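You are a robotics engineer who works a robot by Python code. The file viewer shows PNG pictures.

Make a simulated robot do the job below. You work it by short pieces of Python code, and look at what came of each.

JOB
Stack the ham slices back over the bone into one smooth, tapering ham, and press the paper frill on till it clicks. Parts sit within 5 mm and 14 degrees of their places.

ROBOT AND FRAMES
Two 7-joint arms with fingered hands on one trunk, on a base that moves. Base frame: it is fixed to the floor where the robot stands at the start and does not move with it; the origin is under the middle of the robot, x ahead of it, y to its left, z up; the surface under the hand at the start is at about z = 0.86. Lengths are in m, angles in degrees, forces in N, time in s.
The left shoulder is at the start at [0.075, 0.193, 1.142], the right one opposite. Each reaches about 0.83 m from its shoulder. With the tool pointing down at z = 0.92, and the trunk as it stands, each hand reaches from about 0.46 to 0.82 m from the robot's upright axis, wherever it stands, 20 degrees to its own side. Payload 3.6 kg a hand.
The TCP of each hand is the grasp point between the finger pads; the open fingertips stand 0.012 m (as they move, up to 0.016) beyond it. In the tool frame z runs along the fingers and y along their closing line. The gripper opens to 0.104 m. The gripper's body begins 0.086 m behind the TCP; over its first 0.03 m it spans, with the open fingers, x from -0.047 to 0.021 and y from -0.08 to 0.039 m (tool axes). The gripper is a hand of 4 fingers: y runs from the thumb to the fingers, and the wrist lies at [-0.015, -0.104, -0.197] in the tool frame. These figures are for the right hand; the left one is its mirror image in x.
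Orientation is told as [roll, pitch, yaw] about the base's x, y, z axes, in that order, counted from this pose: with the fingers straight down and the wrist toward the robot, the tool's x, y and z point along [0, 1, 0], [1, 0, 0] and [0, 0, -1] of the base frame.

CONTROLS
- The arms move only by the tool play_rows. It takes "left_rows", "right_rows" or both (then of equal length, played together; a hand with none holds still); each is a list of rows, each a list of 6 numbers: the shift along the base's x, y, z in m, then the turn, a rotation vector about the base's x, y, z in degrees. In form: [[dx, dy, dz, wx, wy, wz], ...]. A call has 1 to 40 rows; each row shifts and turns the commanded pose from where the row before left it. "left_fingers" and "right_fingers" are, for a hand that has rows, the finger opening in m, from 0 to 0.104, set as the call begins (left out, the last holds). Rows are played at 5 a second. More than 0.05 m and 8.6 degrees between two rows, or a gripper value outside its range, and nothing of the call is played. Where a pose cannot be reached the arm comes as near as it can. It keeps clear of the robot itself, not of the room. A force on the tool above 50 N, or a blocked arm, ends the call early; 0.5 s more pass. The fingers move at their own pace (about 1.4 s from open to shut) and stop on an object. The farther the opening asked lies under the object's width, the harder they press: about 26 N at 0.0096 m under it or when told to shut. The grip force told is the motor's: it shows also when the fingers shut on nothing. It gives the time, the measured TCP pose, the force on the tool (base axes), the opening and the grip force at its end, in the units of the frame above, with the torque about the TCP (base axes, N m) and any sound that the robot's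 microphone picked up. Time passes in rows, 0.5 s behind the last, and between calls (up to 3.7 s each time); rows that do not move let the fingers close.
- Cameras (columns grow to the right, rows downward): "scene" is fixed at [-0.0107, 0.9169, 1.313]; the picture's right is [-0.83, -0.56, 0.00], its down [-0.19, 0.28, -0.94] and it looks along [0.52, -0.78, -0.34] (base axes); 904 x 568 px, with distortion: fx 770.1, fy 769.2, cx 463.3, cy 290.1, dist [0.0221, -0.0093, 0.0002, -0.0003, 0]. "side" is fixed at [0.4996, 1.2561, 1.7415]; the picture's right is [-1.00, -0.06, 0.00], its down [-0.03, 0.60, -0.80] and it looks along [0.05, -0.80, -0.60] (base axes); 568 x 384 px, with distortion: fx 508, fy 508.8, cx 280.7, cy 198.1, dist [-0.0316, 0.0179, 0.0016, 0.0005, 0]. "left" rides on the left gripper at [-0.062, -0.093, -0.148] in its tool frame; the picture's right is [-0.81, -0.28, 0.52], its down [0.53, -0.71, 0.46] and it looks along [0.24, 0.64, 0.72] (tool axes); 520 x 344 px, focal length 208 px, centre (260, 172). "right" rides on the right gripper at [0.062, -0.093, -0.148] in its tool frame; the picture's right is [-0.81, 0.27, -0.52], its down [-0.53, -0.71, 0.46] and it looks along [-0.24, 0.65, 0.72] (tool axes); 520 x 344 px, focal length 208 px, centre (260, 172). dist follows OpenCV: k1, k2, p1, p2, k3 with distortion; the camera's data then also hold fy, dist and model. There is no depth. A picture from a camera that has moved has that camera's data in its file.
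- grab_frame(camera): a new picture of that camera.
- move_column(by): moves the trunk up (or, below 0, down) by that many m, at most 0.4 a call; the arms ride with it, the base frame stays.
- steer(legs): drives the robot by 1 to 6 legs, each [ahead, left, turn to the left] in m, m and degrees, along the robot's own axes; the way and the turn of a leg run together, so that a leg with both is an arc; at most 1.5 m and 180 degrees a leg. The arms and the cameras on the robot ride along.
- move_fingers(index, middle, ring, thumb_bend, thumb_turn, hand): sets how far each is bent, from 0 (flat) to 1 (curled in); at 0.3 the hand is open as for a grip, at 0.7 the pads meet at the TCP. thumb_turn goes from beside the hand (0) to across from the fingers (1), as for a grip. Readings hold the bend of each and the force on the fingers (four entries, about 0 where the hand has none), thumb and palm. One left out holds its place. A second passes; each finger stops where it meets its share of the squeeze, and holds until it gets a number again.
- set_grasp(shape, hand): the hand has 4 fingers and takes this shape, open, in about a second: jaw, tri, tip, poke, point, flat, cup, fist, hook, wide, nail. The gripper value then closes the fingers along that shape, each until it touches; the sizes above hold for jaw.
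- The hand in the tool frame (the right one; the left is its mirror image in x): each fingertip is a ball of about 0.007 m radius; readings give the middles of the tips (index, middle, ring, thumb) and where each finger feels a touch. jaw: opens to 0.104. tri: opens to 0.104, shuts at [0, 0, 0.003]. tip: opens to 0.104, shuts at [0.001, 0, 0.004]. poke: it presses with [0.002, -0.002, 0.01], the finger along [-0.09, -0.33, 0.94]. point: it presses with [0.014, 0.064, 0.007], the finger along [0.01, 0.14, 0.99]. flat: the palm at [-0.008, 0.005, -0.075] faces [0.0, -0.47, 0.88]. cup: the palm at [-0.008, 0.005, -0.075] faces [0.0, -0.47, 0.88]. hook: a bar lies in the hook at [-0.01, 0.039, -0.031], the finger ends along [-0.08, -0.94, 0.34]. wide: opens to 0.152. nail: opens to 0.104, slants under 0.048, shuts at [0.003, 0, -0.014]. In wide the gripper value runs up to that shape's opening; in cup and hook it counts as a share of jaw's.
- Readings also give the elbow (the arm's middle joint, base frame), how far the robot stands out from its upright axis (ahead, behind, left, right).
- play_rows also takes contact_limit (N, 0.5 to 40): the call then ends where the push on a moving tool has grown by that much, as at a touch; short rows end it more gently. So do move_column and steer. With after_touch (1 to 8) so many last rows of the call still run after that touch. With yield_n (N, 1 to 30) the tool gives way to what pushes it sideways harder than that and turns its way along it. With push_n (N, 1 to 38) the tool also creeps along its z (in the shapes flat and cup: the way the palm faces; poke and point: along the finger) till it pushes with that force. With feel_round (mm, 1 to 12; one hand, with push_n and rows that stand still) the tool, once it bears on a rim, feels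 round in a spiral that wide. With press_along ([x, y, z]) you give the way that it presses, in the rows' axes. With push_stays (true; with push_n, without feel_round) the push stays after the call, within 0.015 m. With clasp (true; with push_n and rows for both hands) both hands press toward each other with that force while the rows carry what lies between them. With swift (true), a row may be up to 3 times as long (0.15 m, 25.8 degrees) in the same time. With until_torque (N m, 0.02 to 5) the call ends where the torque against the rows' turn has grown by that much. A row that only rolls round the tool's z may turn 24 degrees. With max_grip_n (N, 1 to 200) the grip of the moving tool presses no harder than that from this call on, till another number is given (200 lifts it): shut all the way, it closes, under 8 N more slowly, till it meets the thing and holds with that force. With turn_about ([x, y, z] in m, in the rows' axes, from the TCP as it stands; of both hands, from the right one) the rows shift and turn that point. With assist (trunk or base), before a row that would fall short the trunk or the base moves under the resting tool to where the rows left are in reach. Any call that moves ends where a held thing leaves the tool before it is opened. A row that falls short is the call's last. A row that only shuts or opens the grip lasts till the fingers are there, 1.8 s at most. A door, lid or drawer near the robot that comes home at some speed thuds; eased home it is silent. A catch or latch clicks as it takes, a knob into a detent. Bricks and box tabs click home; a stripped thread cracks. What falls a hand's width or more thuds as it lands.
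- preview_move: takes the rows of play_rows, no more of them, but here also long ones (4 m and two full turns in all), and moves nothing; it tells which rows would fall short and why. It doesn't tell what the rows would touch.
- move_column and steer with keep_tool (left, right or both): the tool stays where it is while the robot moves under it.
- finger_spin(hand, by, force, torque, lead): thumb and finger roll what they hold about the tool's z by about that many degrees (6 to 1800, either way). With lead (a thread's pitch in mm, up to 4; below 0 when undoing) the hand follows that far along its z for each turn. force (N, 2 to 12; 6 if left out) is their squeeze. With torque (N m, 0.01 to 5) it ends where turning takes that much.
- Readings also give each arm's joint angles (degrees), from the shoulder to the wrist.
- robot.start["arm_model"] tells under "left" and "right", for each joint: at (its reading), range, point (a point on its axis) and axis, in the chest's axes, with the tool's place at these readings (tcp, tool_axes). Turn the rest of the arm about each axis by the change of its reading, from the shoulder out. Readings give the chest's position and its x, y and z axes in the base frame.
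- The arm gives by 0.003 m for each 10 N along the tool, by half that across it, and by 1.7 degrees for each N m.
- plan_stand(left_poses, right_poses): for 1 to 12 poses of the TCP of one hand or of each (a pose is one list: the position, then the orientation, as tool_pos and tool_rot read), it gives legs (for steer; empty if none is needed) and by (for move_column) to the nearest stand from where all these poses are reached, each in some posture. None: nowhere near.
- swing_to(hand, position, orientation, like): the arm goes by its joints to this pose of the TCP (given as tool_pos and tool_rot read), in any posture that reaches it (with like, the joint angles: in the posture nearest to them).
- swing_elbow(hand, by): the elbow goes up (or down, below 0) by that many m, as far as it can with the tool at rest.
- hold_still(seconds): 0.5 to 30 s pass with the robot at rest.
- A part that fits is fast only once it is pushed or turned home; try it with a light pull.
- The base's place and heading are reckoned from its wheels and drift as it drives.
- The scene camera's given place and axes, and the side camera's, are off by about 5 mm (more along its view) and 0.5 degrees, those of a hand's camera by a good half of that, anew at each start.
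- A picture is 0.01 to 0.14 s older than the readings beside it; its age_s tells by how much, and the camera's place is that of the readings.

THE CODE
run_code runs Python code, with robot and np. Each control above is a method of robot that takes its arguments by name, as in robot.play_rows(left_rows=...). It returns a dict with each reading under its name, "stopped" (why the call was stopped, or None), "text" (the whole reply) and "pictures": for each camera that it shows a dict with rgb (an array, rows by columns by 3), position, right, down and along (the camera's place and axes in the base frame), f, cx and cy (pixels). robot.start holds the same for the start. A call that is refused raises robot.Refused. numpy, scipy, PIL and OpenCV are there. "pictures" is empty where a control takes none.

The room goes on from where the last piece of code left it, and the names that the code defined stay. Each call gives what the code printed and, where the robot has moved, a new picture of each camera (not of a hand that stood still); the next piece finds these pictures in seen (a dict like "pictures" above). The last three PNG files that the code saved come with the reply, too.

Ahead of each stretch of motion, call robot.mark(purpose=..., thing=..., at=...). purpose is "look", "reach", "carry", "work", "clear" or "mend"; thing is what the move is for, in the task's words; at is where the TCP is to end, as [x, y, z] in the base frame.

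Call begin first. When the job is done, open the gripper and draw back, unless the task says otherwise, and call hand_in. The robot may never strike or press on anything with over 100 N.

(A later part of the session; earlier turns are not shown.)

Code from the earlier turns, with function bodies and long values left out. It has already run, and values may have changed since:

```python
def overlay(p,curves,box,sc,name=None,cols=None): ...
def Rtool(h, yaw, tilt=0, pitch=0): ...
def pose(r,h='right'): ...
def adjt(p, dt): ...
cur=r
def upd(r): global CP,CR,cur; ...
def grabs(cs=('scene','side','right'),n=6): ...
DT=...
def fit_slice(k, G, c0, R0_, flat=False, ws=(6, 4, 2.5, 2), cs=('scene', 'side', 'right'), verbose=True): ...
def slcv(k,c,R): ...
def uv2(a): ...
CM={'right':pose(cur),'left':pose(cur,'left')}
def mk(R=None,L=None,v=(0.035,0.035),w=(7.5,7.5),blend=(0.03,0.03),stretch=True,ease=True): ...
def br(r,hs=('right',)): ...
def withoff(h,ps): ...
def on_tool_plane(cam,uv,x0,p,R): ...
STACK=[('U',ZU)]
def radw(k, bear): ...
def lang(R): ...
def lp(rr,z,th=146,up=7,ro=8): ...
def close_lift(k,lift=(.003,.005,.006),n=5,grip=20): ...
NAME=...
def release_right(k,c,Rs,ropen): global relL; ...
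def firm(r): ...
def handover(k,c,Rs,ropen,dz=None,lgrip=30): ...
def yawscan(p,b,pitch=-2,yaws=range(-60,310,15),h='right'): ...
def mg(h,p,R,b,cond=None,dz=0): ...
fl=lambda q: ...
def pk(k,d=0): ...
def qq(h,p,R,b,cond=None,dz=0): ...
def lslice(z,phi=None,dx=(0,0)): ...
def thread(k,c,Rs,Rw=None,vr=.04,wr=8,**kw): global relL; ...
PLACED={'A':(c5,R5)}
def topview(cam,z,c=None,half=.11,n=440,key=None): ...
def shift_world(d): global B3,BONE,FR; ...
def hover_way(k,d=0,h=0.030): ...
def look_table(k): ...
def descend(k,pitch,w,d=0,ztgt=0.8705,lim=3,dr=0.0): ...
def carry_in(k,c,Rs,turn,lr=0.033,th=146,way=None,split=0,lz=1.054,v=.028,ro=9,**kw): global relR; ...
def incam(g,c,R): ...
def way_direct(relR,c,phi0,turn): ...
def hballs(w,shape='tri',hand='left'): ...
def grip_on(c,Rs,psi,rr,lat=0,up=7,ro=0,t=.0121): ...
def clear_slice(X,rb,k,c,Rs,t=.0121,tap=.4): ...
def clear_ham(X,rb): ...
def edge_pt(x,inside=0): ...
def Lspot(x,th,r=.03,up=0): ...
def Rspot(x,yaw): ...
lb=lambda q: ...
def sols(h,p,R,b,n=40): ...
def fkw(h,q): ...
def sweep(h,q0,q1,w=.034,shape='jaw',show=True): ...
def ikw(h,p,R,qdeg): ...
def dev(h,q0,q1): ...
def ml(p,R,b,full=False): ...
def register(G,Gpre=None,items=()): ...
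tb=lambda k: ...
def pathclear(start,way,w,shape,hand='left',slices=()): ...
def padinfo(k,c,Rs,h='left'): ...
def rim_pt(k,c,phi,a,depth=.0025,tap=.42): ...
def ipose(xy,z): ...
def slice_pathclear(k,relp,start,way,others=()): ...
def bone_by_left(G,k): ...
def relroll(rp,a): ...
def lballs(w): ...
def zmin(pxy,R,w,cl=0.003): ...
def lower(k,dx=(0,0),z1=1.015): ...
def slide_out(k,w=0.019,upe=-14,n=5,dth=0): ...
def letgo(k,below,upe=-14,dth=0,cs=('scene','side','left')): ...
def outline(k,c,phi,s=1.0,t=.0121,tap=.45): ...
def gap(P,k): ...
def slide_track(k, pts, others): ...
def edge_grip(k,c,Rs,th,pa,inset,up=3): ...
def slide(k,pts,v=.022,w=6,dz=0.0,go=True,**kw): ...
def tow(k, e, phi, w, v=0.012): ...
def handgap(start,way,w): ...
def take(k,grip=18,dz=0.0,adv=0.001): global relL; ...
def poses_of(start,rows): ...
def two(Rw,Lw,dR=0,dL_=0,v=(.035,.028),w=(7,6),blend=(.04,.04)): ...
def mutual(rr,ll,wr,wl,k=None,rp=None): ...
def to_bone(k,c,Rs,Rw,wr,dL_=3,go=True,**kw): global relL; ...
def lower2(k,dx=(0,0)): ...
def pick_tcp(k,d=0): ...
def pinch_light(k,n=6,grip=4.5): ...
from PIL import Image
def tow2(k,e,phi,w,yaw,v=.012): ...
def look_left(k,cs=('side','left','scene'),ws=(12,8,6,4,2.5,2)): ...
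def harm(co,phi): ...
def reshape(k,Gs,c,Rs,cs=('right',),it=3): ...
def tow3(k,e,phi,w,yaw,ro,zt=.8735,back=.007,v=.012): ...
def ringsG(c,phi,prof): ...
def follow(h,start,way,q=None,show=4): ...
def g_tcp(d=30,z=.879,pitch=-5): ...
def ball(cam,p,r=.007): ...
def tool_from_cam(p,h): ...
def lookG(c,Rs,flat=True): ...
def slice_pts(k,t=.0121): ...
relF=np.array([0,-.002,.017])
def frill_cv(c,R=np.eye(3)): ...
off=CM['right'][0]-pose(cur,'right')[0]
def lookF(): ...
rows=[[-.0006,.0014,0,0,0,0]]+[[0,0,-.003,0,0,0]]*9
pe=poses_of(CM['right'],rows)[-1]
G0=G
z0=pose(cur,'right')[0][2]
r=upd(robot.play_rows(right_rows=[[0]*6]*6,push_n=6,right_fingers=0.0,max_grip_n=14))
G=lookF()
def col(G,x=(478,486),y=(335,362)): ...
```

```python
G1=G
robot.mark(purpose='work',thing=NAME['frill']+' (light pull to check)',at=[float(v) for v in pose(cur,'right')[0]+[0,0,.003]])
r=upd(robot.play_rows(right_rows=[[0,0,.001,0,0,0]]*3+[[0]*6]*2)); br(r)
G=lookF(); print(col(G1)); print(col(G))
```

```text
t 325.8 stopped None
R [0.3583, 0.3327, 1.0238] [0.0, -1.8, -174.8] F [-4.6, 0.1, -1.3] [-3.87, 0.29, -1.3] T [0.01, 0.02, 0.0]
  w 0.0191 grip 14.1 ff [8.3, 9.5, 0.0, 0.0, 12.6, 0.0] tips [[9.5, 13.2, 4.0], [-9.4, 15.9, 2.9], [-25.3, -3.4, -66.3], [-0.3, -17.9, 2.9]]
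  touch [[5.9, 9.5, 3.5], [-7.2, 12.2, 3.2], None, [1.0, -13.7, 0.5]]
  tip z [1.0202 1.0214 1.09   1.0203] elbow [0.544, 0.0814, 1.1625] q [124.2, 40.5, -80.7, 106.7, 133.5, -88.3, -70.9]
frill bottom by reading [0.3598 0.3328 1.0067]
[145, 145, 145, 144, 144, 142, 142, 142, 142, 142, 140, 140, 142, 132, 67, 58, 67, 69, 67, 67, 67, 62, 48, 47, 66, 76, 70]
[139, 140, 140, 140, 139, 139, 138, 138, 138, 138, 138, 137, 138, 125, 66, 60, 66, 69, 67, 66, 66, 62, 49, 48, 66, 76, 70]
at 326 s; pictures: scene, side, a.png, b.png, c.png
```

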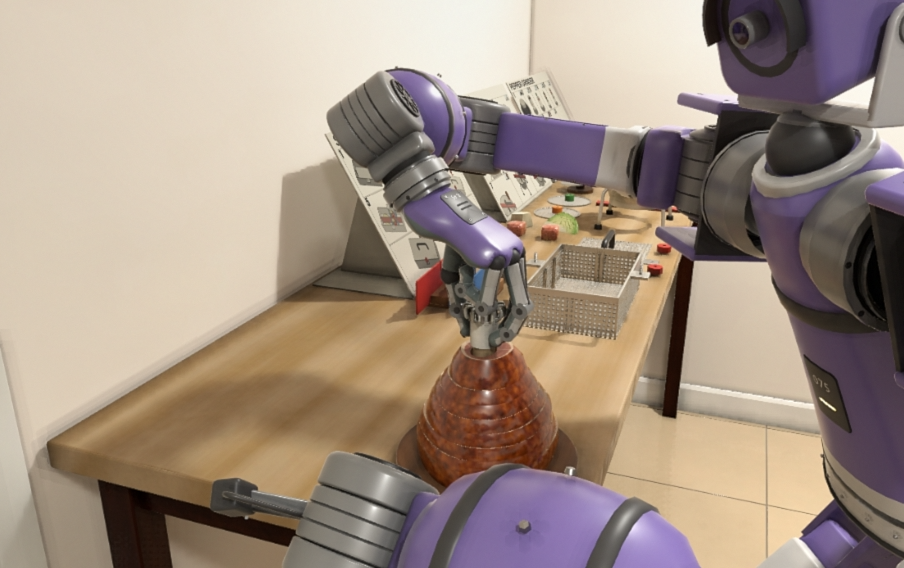

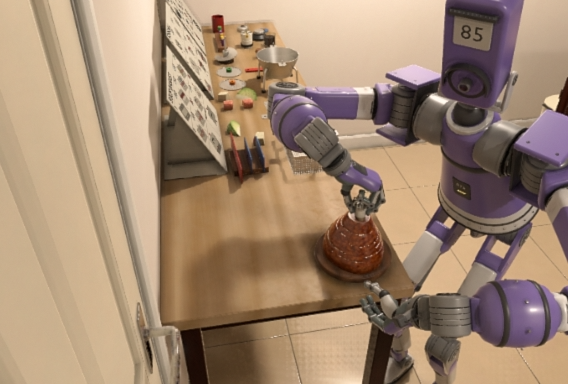

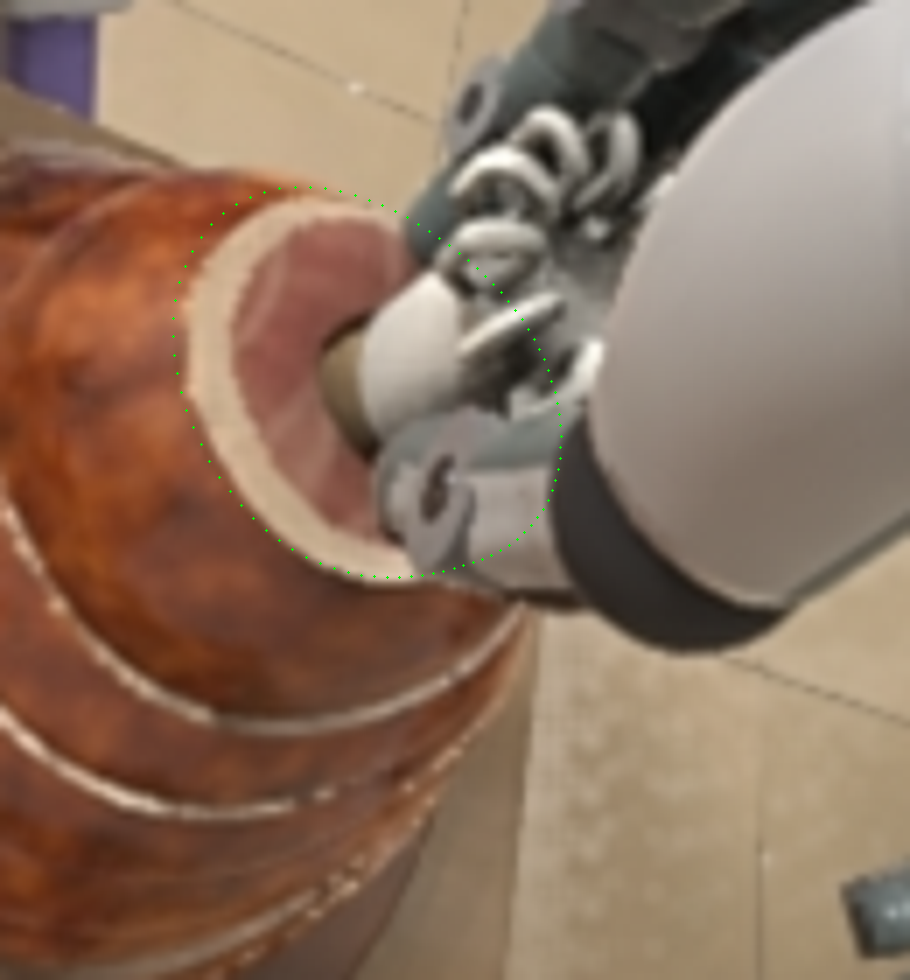

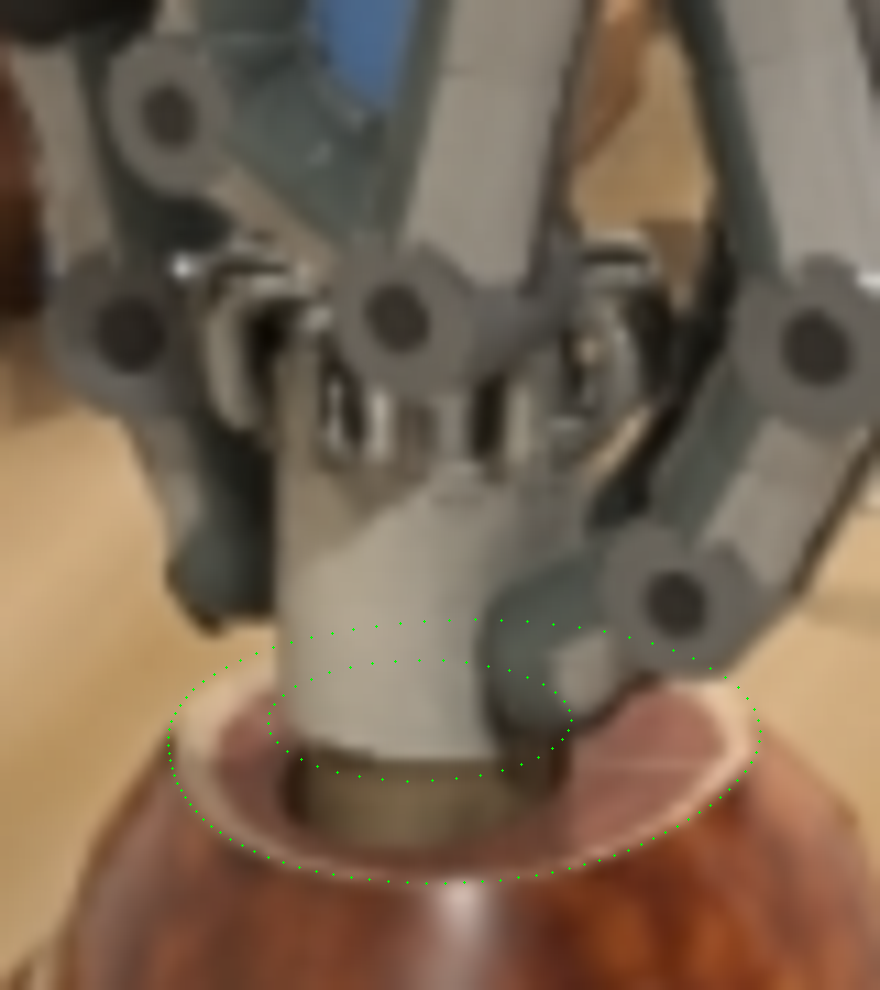

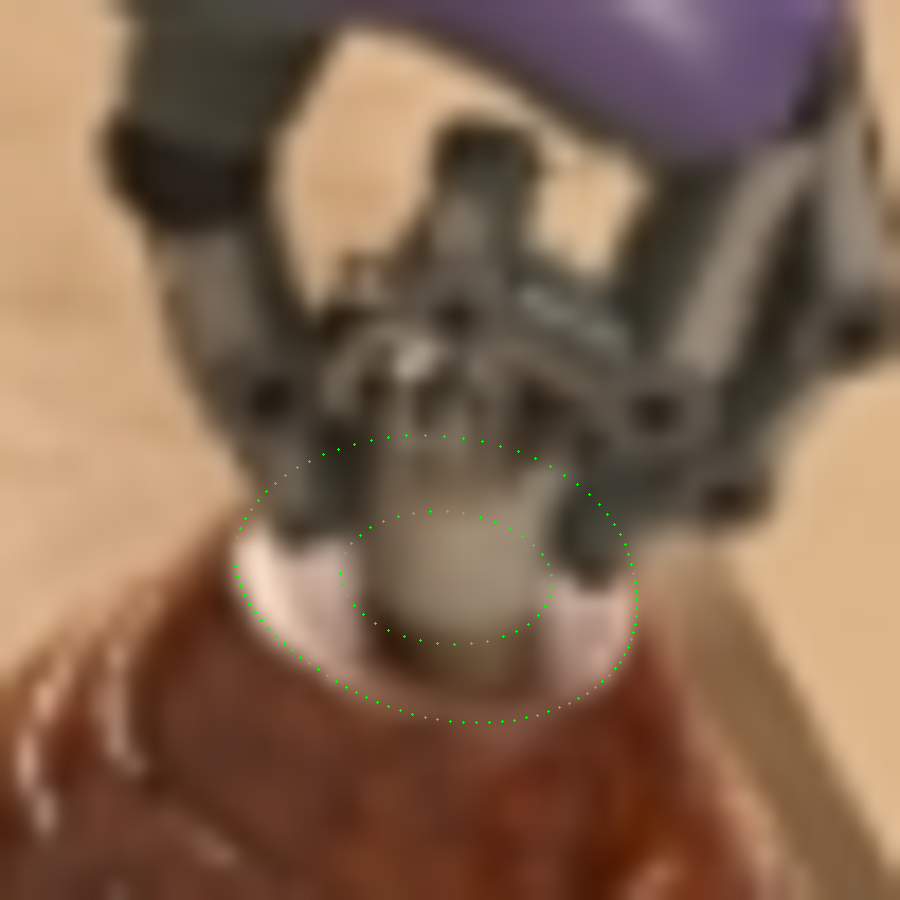

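```python
robot.mark(purpose='work',thing=NAME['frill']+' (light pull to check)',at=[float(v) for v in pose(cur,'right')[0]+[0,0,.001]])
r=upd(robot.play_rows(right_rows=[[-.0004,0,.0005,0,0,0]]*2+[[0]*6]*3)); br(r)
G=grabs(('scene',),6); print(col(G1)); print(col(G))
```

```text
t 326.9 stopped None
R [0.3582, 0.3326, 1.0239] [0.0, -1.8, -174.8] F [-1.8, 2.7, -1.1] [-2.35, 2.33, -0.68] T [0.0, 0.03, 0.02]
  w 0.0181 grip 13.5 ff [7.9, 9.0, 0.0, 0.0, 13.4, 0.0] tips [[9.5, 13.2, 4.0], [-9.4, 15.9, 2.9], [-25.3, -3.4, -66.3], [-0.8, -19.3, 2.6]]
  touch [[5.5, 10.3, 3.9], [-6.8, 12.1, 3.5], None, [1.1, -14.1, 0.3]]
  tip z [1.0203 1.0215 1.0901 1.0207] elbow [0.544, 0.0814, 1.1625] q [124.3, 40.5, -80.6, 106.8, 133.5, -88.2, -70.8]
[145, 145, 145, 144, 144, 142, 142, 142, 142, 142, 140, 140, 142, 132, 67, 58, 67, 69, 67, 67, 67, 62, 48, 47, 66, 76, 70]
[146, 146, 146, 146, 146, 143, 144, 144, 143, 143, 140, 141, 142, 129, 67, 59, 67, 69, 67, 66, 66, 61, 48, 48, 66, 77, 70]
at 327 s; pictures: scene, side
```

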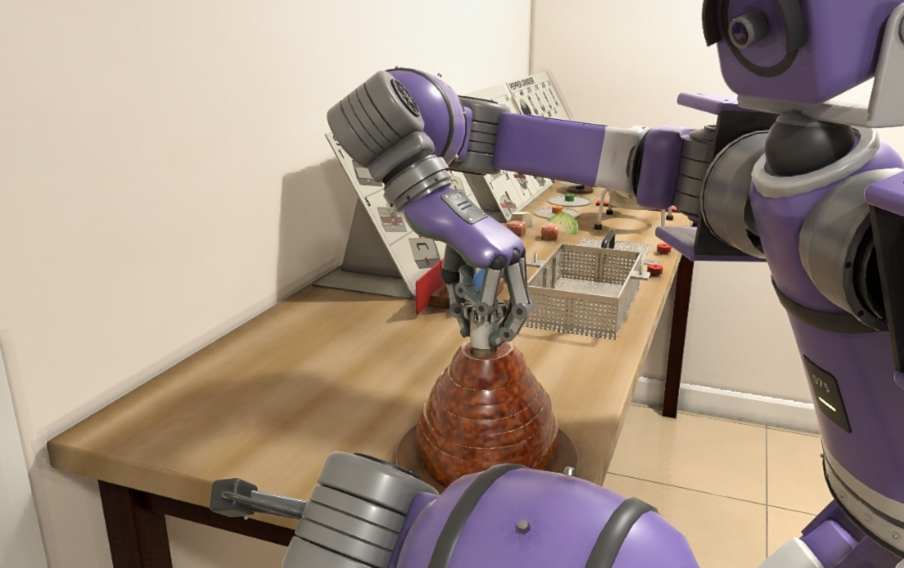

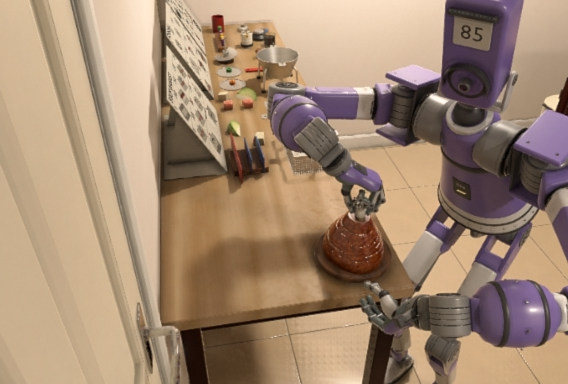

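```python
r=upd(robot.play_rows(right_rows=[[0,0,.0008,0,0,0]]*6,contact_limit=3)); br(r)
G=grabs(('scene',),6); print(col(G1)); print(col(G))
```

```text
t 328.1 stopped stopped in row 3 (right hand): the force on the tool changed by as much as was asked; the commanded pose now lies on the row's line, as far along as the tool got
R [0.358, 0.333, 1.024] [0.0, -1.8, -174.8] F [-0.2, 0.7, -0.8]  T [0.0, 0.01, 0.04]
  w 0.0183 grip 14.4 ff [8.2, 7.6, 0.0, 0.1, 13.5, 0.1] tips [[9.5, 13.2, 4.0], [-9.4, 15.9, 2.9], [-25.3, -3.4, -66.3], [0.2, -19.1, 2.2]]
  touch [[6.7, 10.2, 4.3], [-7.1, 11.2, 2.5], None, [0.7, -15.2, -0.6]]
  tip z [1.0204 1.0216 1.0902 1.0212] elbow [0.5397, 0.0838, 1.1599] q [124.2, 40.3, -80.6, 106.7, 133.4, -88.3, -70.7]
[145, 145, 145, 144, 144, 142, 142, 142, 142, 142, 140, 140, 142, 132, 67, 58, 67, 69, 67, 67, 67, 62, 48, 47, 66, 76, 70]
[138, 140, 140, 140, 139, 139, 138, 138, 138, 139, 138, 138, 138, 126, 66, 60, 67, 69, 67, 66, 66, 62, 48, 47, 66, 76, 70]
at 328 s; pictures: scene, side
```

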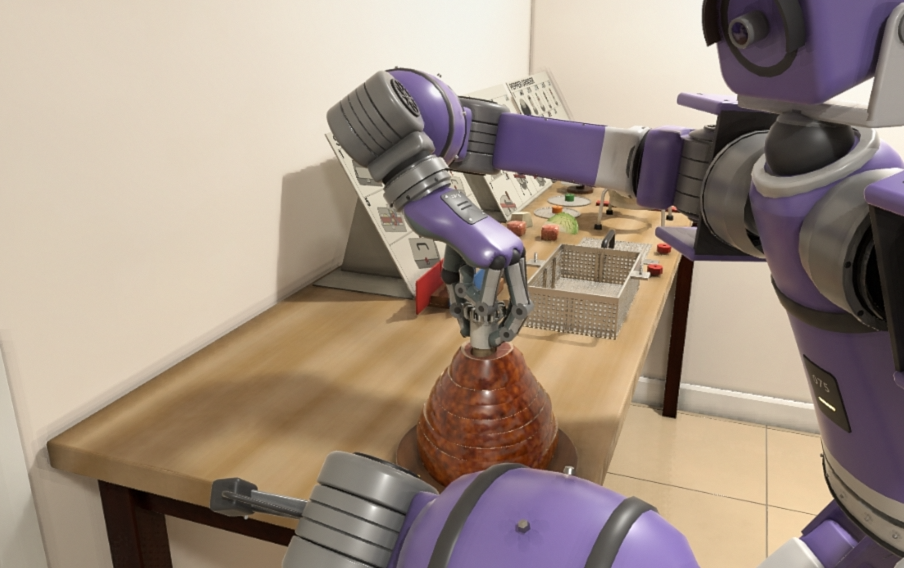

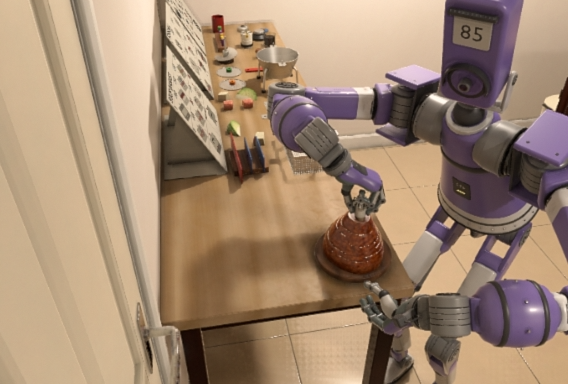

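```python
CM['right']=pose(cur,'right'); p0,R0c=CM['right']
Rw=[(p0+[0,0,.055],R0c),(np.array([.43,.285,1.10]),Rtool('right',172,0,-3)),(np.array([.51,.22,1.08]),Rtool('right',150,0,-4))]
rows=[[0]*6]*3+mk(R=Rw,v=(.02,.03),w=(6,6),blend=(.015,.03))['right_rows']
t=robot.preview_move(right_rows=rows)['text']; print(len(rows),[l for l in t.split('\n') if 'fingertips' not in l])
if 'short' not in t:
    robot.mark(purpose='clear',thing=NAME['frill'],at=[float(v) for v in Rw[-1][0]])
    r=upd(robot.play_rows(right_rows=rows,right_fingers=.064)); CM['right']=Rw[-1]; br(r,('right','left'))
    G=grabs(('scene','side','right','left'),6); print(col(G))
    c,Rs=fit_slice('G',G,*PLACED['G'],cs=('scene','side','right'),ws=(3,2,1.5))
    Image.fromarray(G['scene']['rgb'].astype(np.uint8)).crop((385,285,590,500)).resize((205*5,215*5),Image.BICUBIC).save('a.png')
    Image.fromarray(G['side']['rgb'].astype(np.uint8)).crop((305,185,405,290)).resize((1000,1050),Image.BICUBIC).save('b.png')
    Image.fromarray(G['right']['rgb'].astype(np.uint8)).resize((1300,860),Image.BICUBIC).save('c.png')
```

```text
17 ['every row is in reach']
t 333.1 stopped None
R [0.509, 0.218, 1.0816] [0.0, -4.0, 150.1] F [-0.3, 0.3, 0.3]  T [-0.02, 0.01, 0.02]
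  w 0.0654 grip 0.1 ff [0.1, 0.1, 0.0, 0.0, 0.0, 0.0] tips [[7.8, 38.5, 4.4], [-9.1, 39.1, 3.8], [-25.0, -7.4, -56.5], [0.5, -40.3, 3.0]]
  tip z [1.0799 1.0805 1.1374 1.0758] elbow [0.5275, -0.081, 1.1615] q [129.2, 70.6, -76.7, 100.5, 136.5, -95.7, -64.7]
L [0.3471, 0.5084, 0.9337] [-0.3, 86.2, 123.7] F [-0.7, -0.2, -0.4]  T [0.03, 0.0, 0.0]
  w 0.0295 grip 0.1 ff [0.0, 0.0, 0.0, 0.0, 0.0, 0.1] tips [[-7.4, 22.0, 4.0], [8.7, 21.6, 4.1], [25.7, -6.1, -55.2], [0.0, -23.5, 3.7]]
  tip z [0.9115 0.9119 0.9434 0.9569] elbow [-0.0573, 0.6143, 1.0731] q [99.5, 53.7, -77.1, 96.3, -56.9, 65.1, -70.6]
[151, 151, 151, 150, 150, 149, 148, 147, 146, 145, 144, 143, 144, 130, 68, 60, 67, 70, 69, 69, 68, 66, 63, 71, 96, 96, 70]
G hole [0.3586 0.3328 1.0016] roll/pitch/phi [ -0.5  -0.2 -78.8] n 248 med 0.21 inl 0.98
at 333 s; pictures: scene, right, side, a.png, b.png, c.png
```

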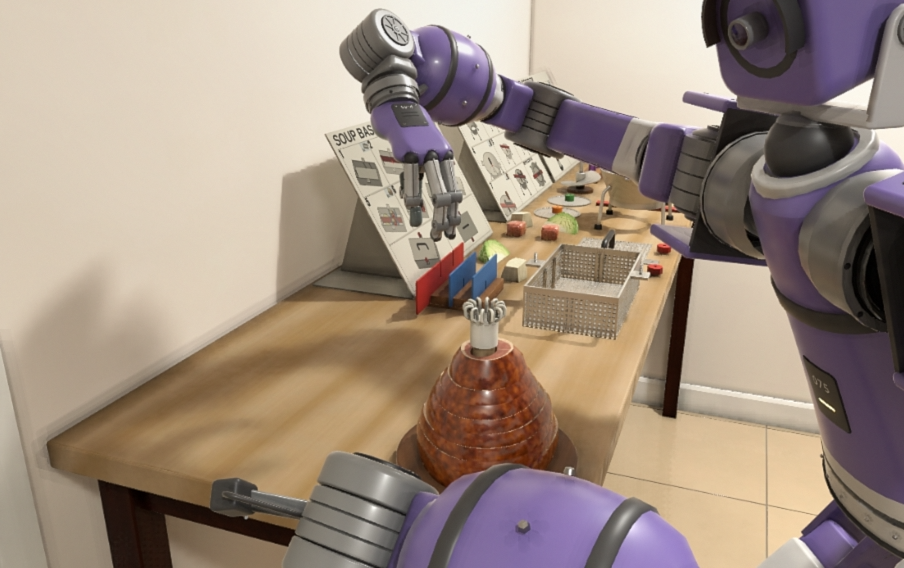

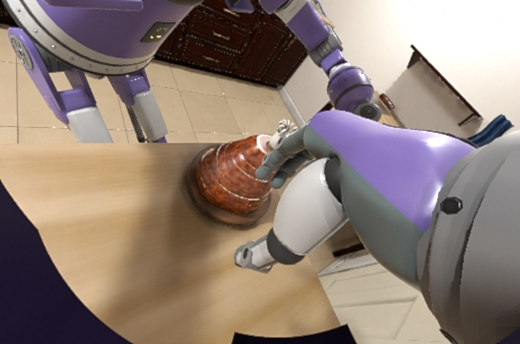

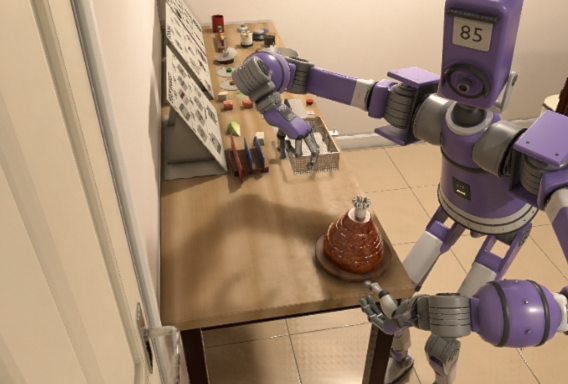

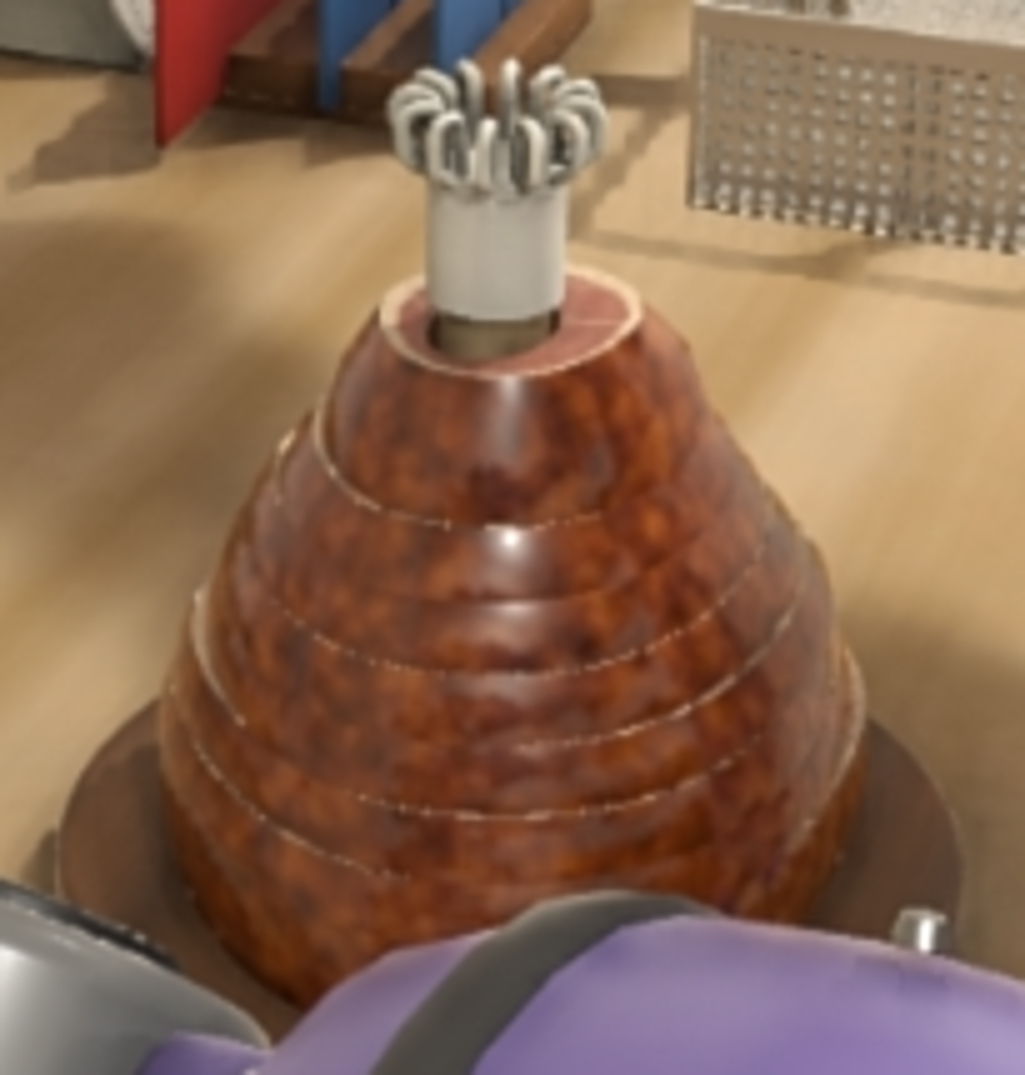

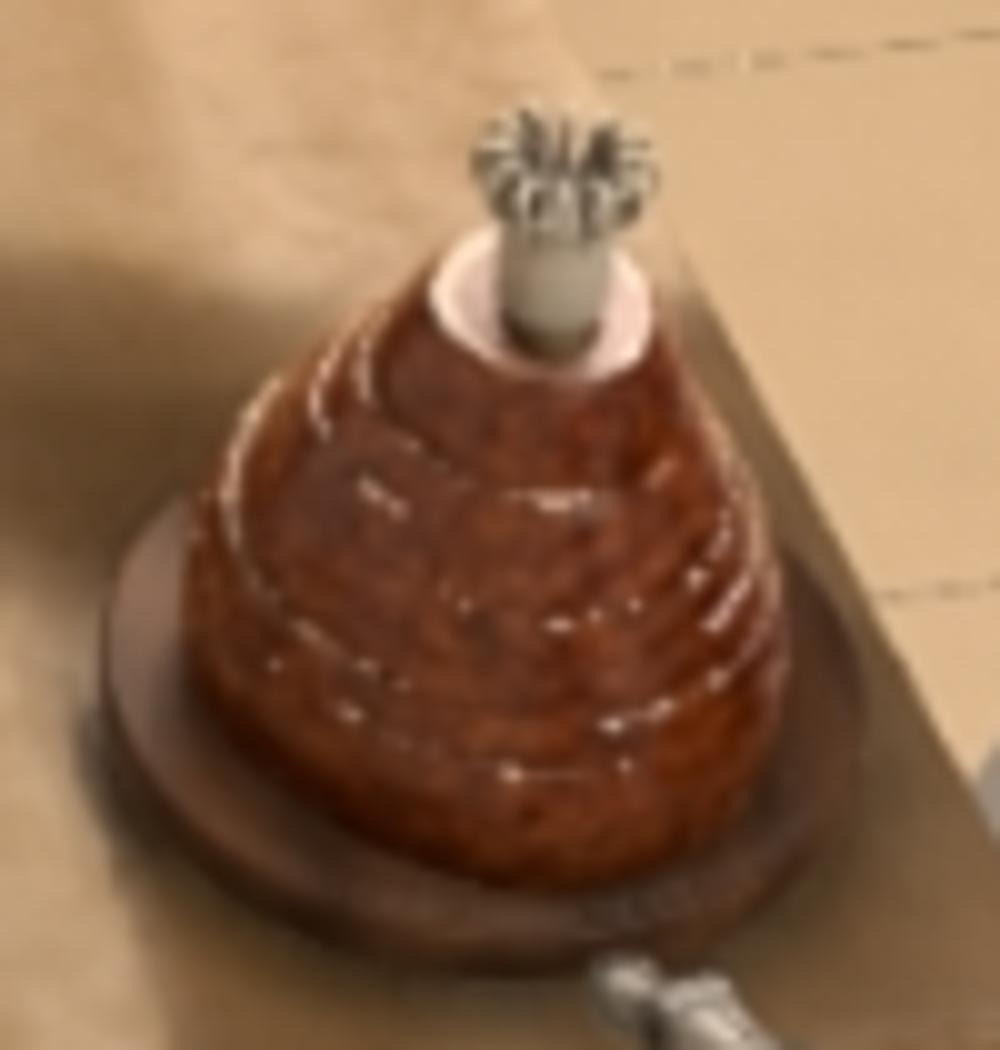

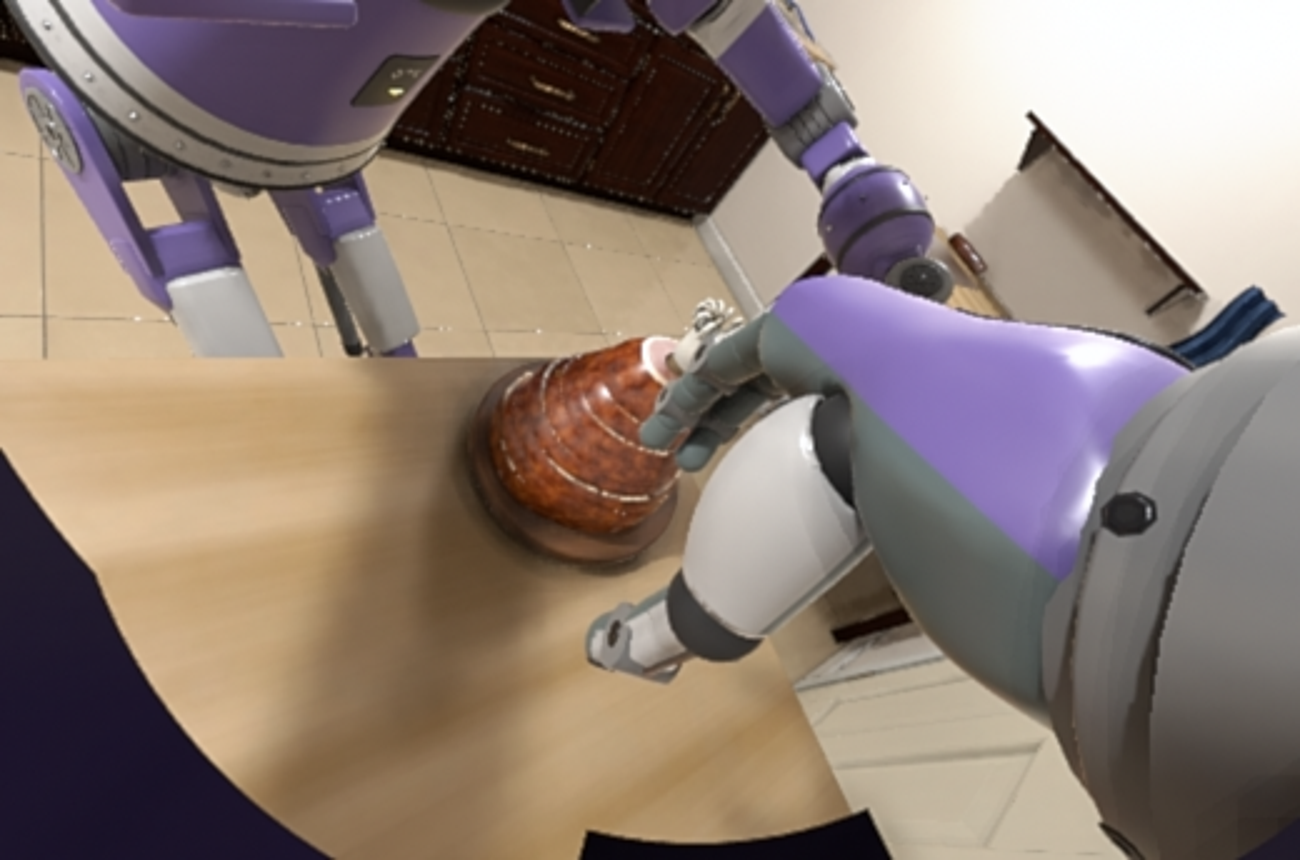

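```python
S0=robot.start['pictures']
a=S0['side']['rgb'].astype(np.uint8); b_=G['side']['rgb'].astype(np.uint8)
Image.fromarray(np.hstack([a[:340,150:430],b_[:340,150:430]])).resize((560*2+280,340*2+170),Image.BICUBIC).save('a.png')
a=S0['scene']['rgb'].astype(np.uint8); b_=G['scene']['rgb'].astype(np.uint8)
Image.fromarray(np.hstack([a[120:500,300:700],b_[120:500,300:700]])).resize((1440,684),Image.BICUBIC).save('b.png')
fit_slice('G',G,*PLACED['G'],flat=True,cs=('scene',),ws=(2,1.5,1.5)); fit_slice('G',G,*PLACED['G'],flat=True,cs=('side',),ws=(2,1.5,1.5))
overlay(adjt(G['scene'],DT['scene']),slcv('G',*PLACED['G'])[:1],(450,325,525,370),14,'c.png')
for k,z in STACK[1:]:
    if k in PLACED: print(k,np.round(PLACED[k][0],4),round(float(np.degrees(np.arctan2(PLACED[k][1][1,0],PLACED[k][1][0,0]))),1))
```

```text
G hole [0.3582 0.3334 1.002 ] roll/pitch/phi [  0.3   0.1 -80.1] n 96 med 0.2 inl 0.99
G hole [0.3594 0.3337 1.002 ] roll/pitch/phi [  0.3   0.1 -85.6] n 101 med 0.1 inl 1.0
A [0.3584 0.3342 0.916 ] -72.2
B [0.3574 0.333  0.9275] -67.5
C [0.3577 0.333  0.94  ] -78.2
E [0.3593 0.3316 0.9506] -74.8
D [0.3591 0.3323 0.9625] -74.2
F [0.3589 0.3335 0.9752] -78.6
G [0.3591 0.3328 1.002 ] -85.0
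at 333 s; pictures: a.png, b.png, c.png
```

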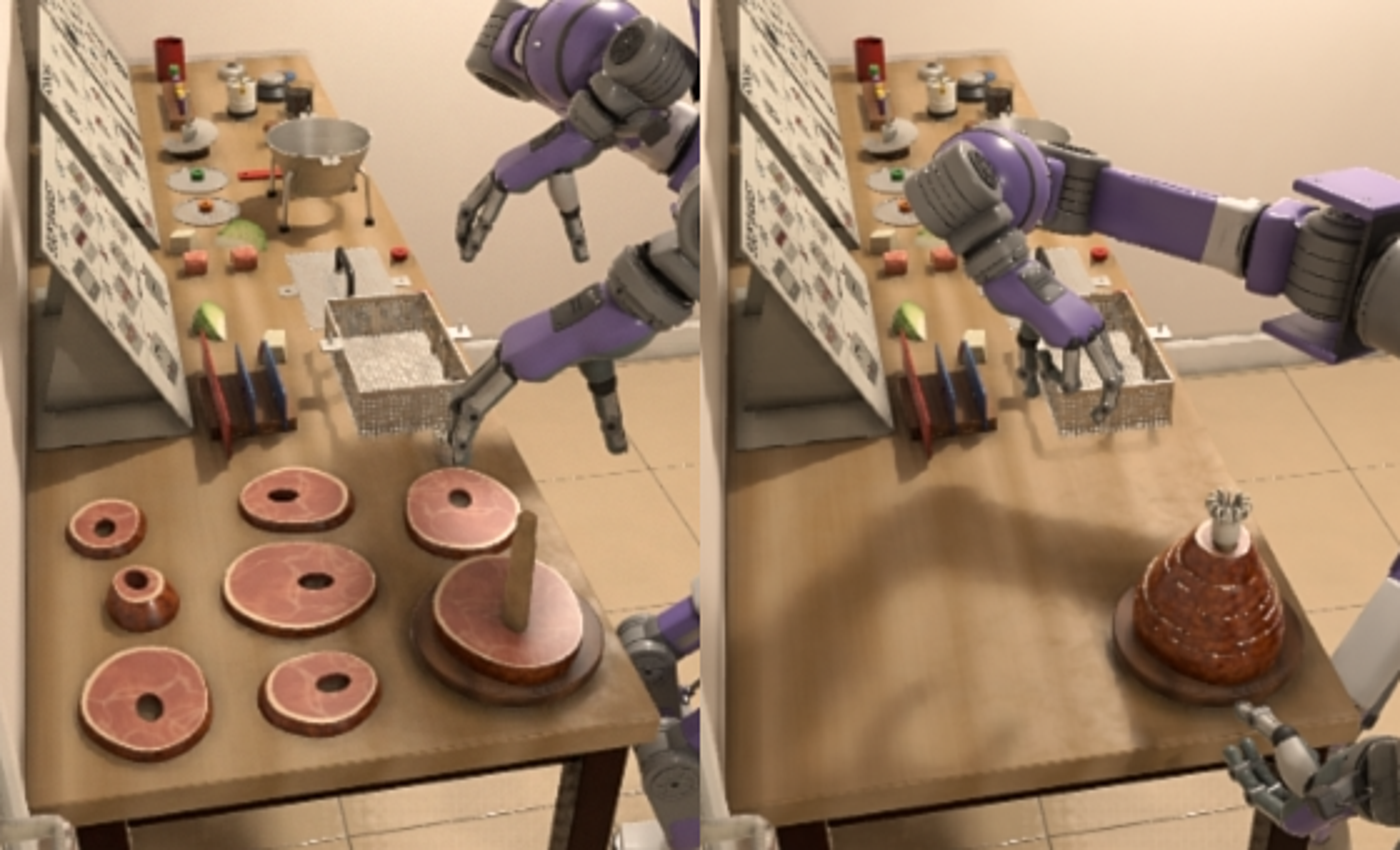

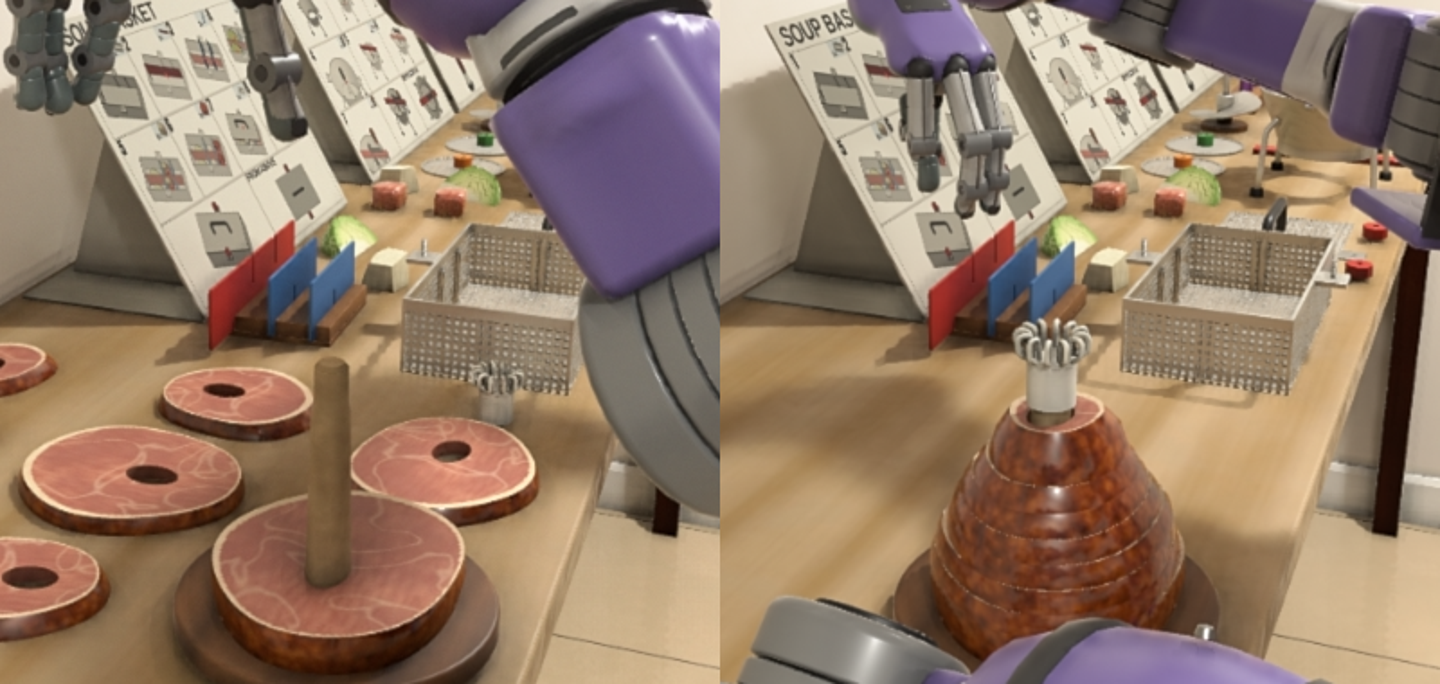

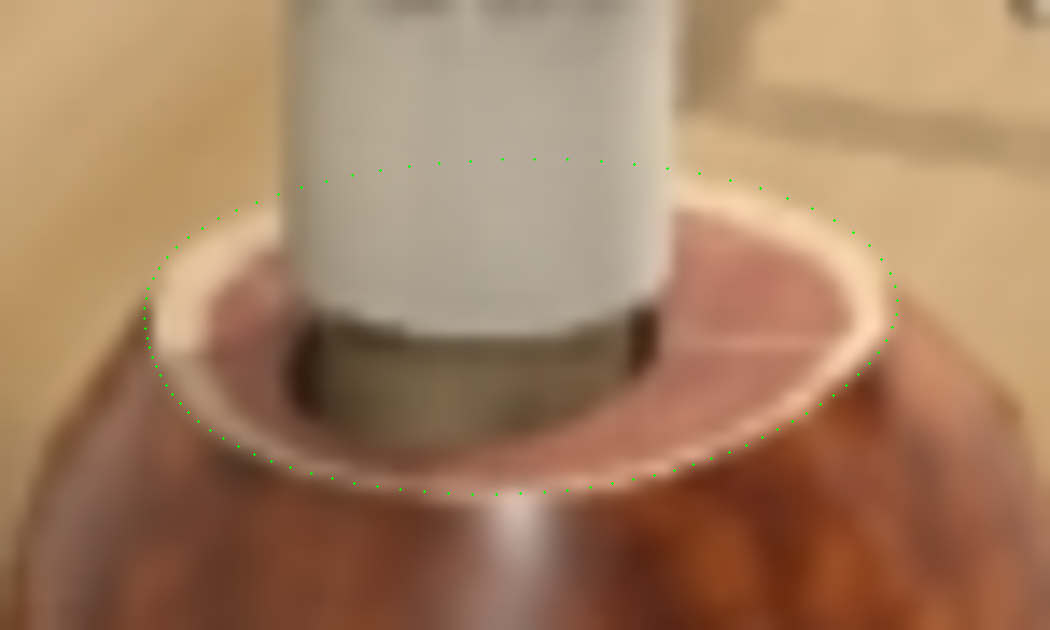

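Request:
hand_in()

```text
Handed in.
```

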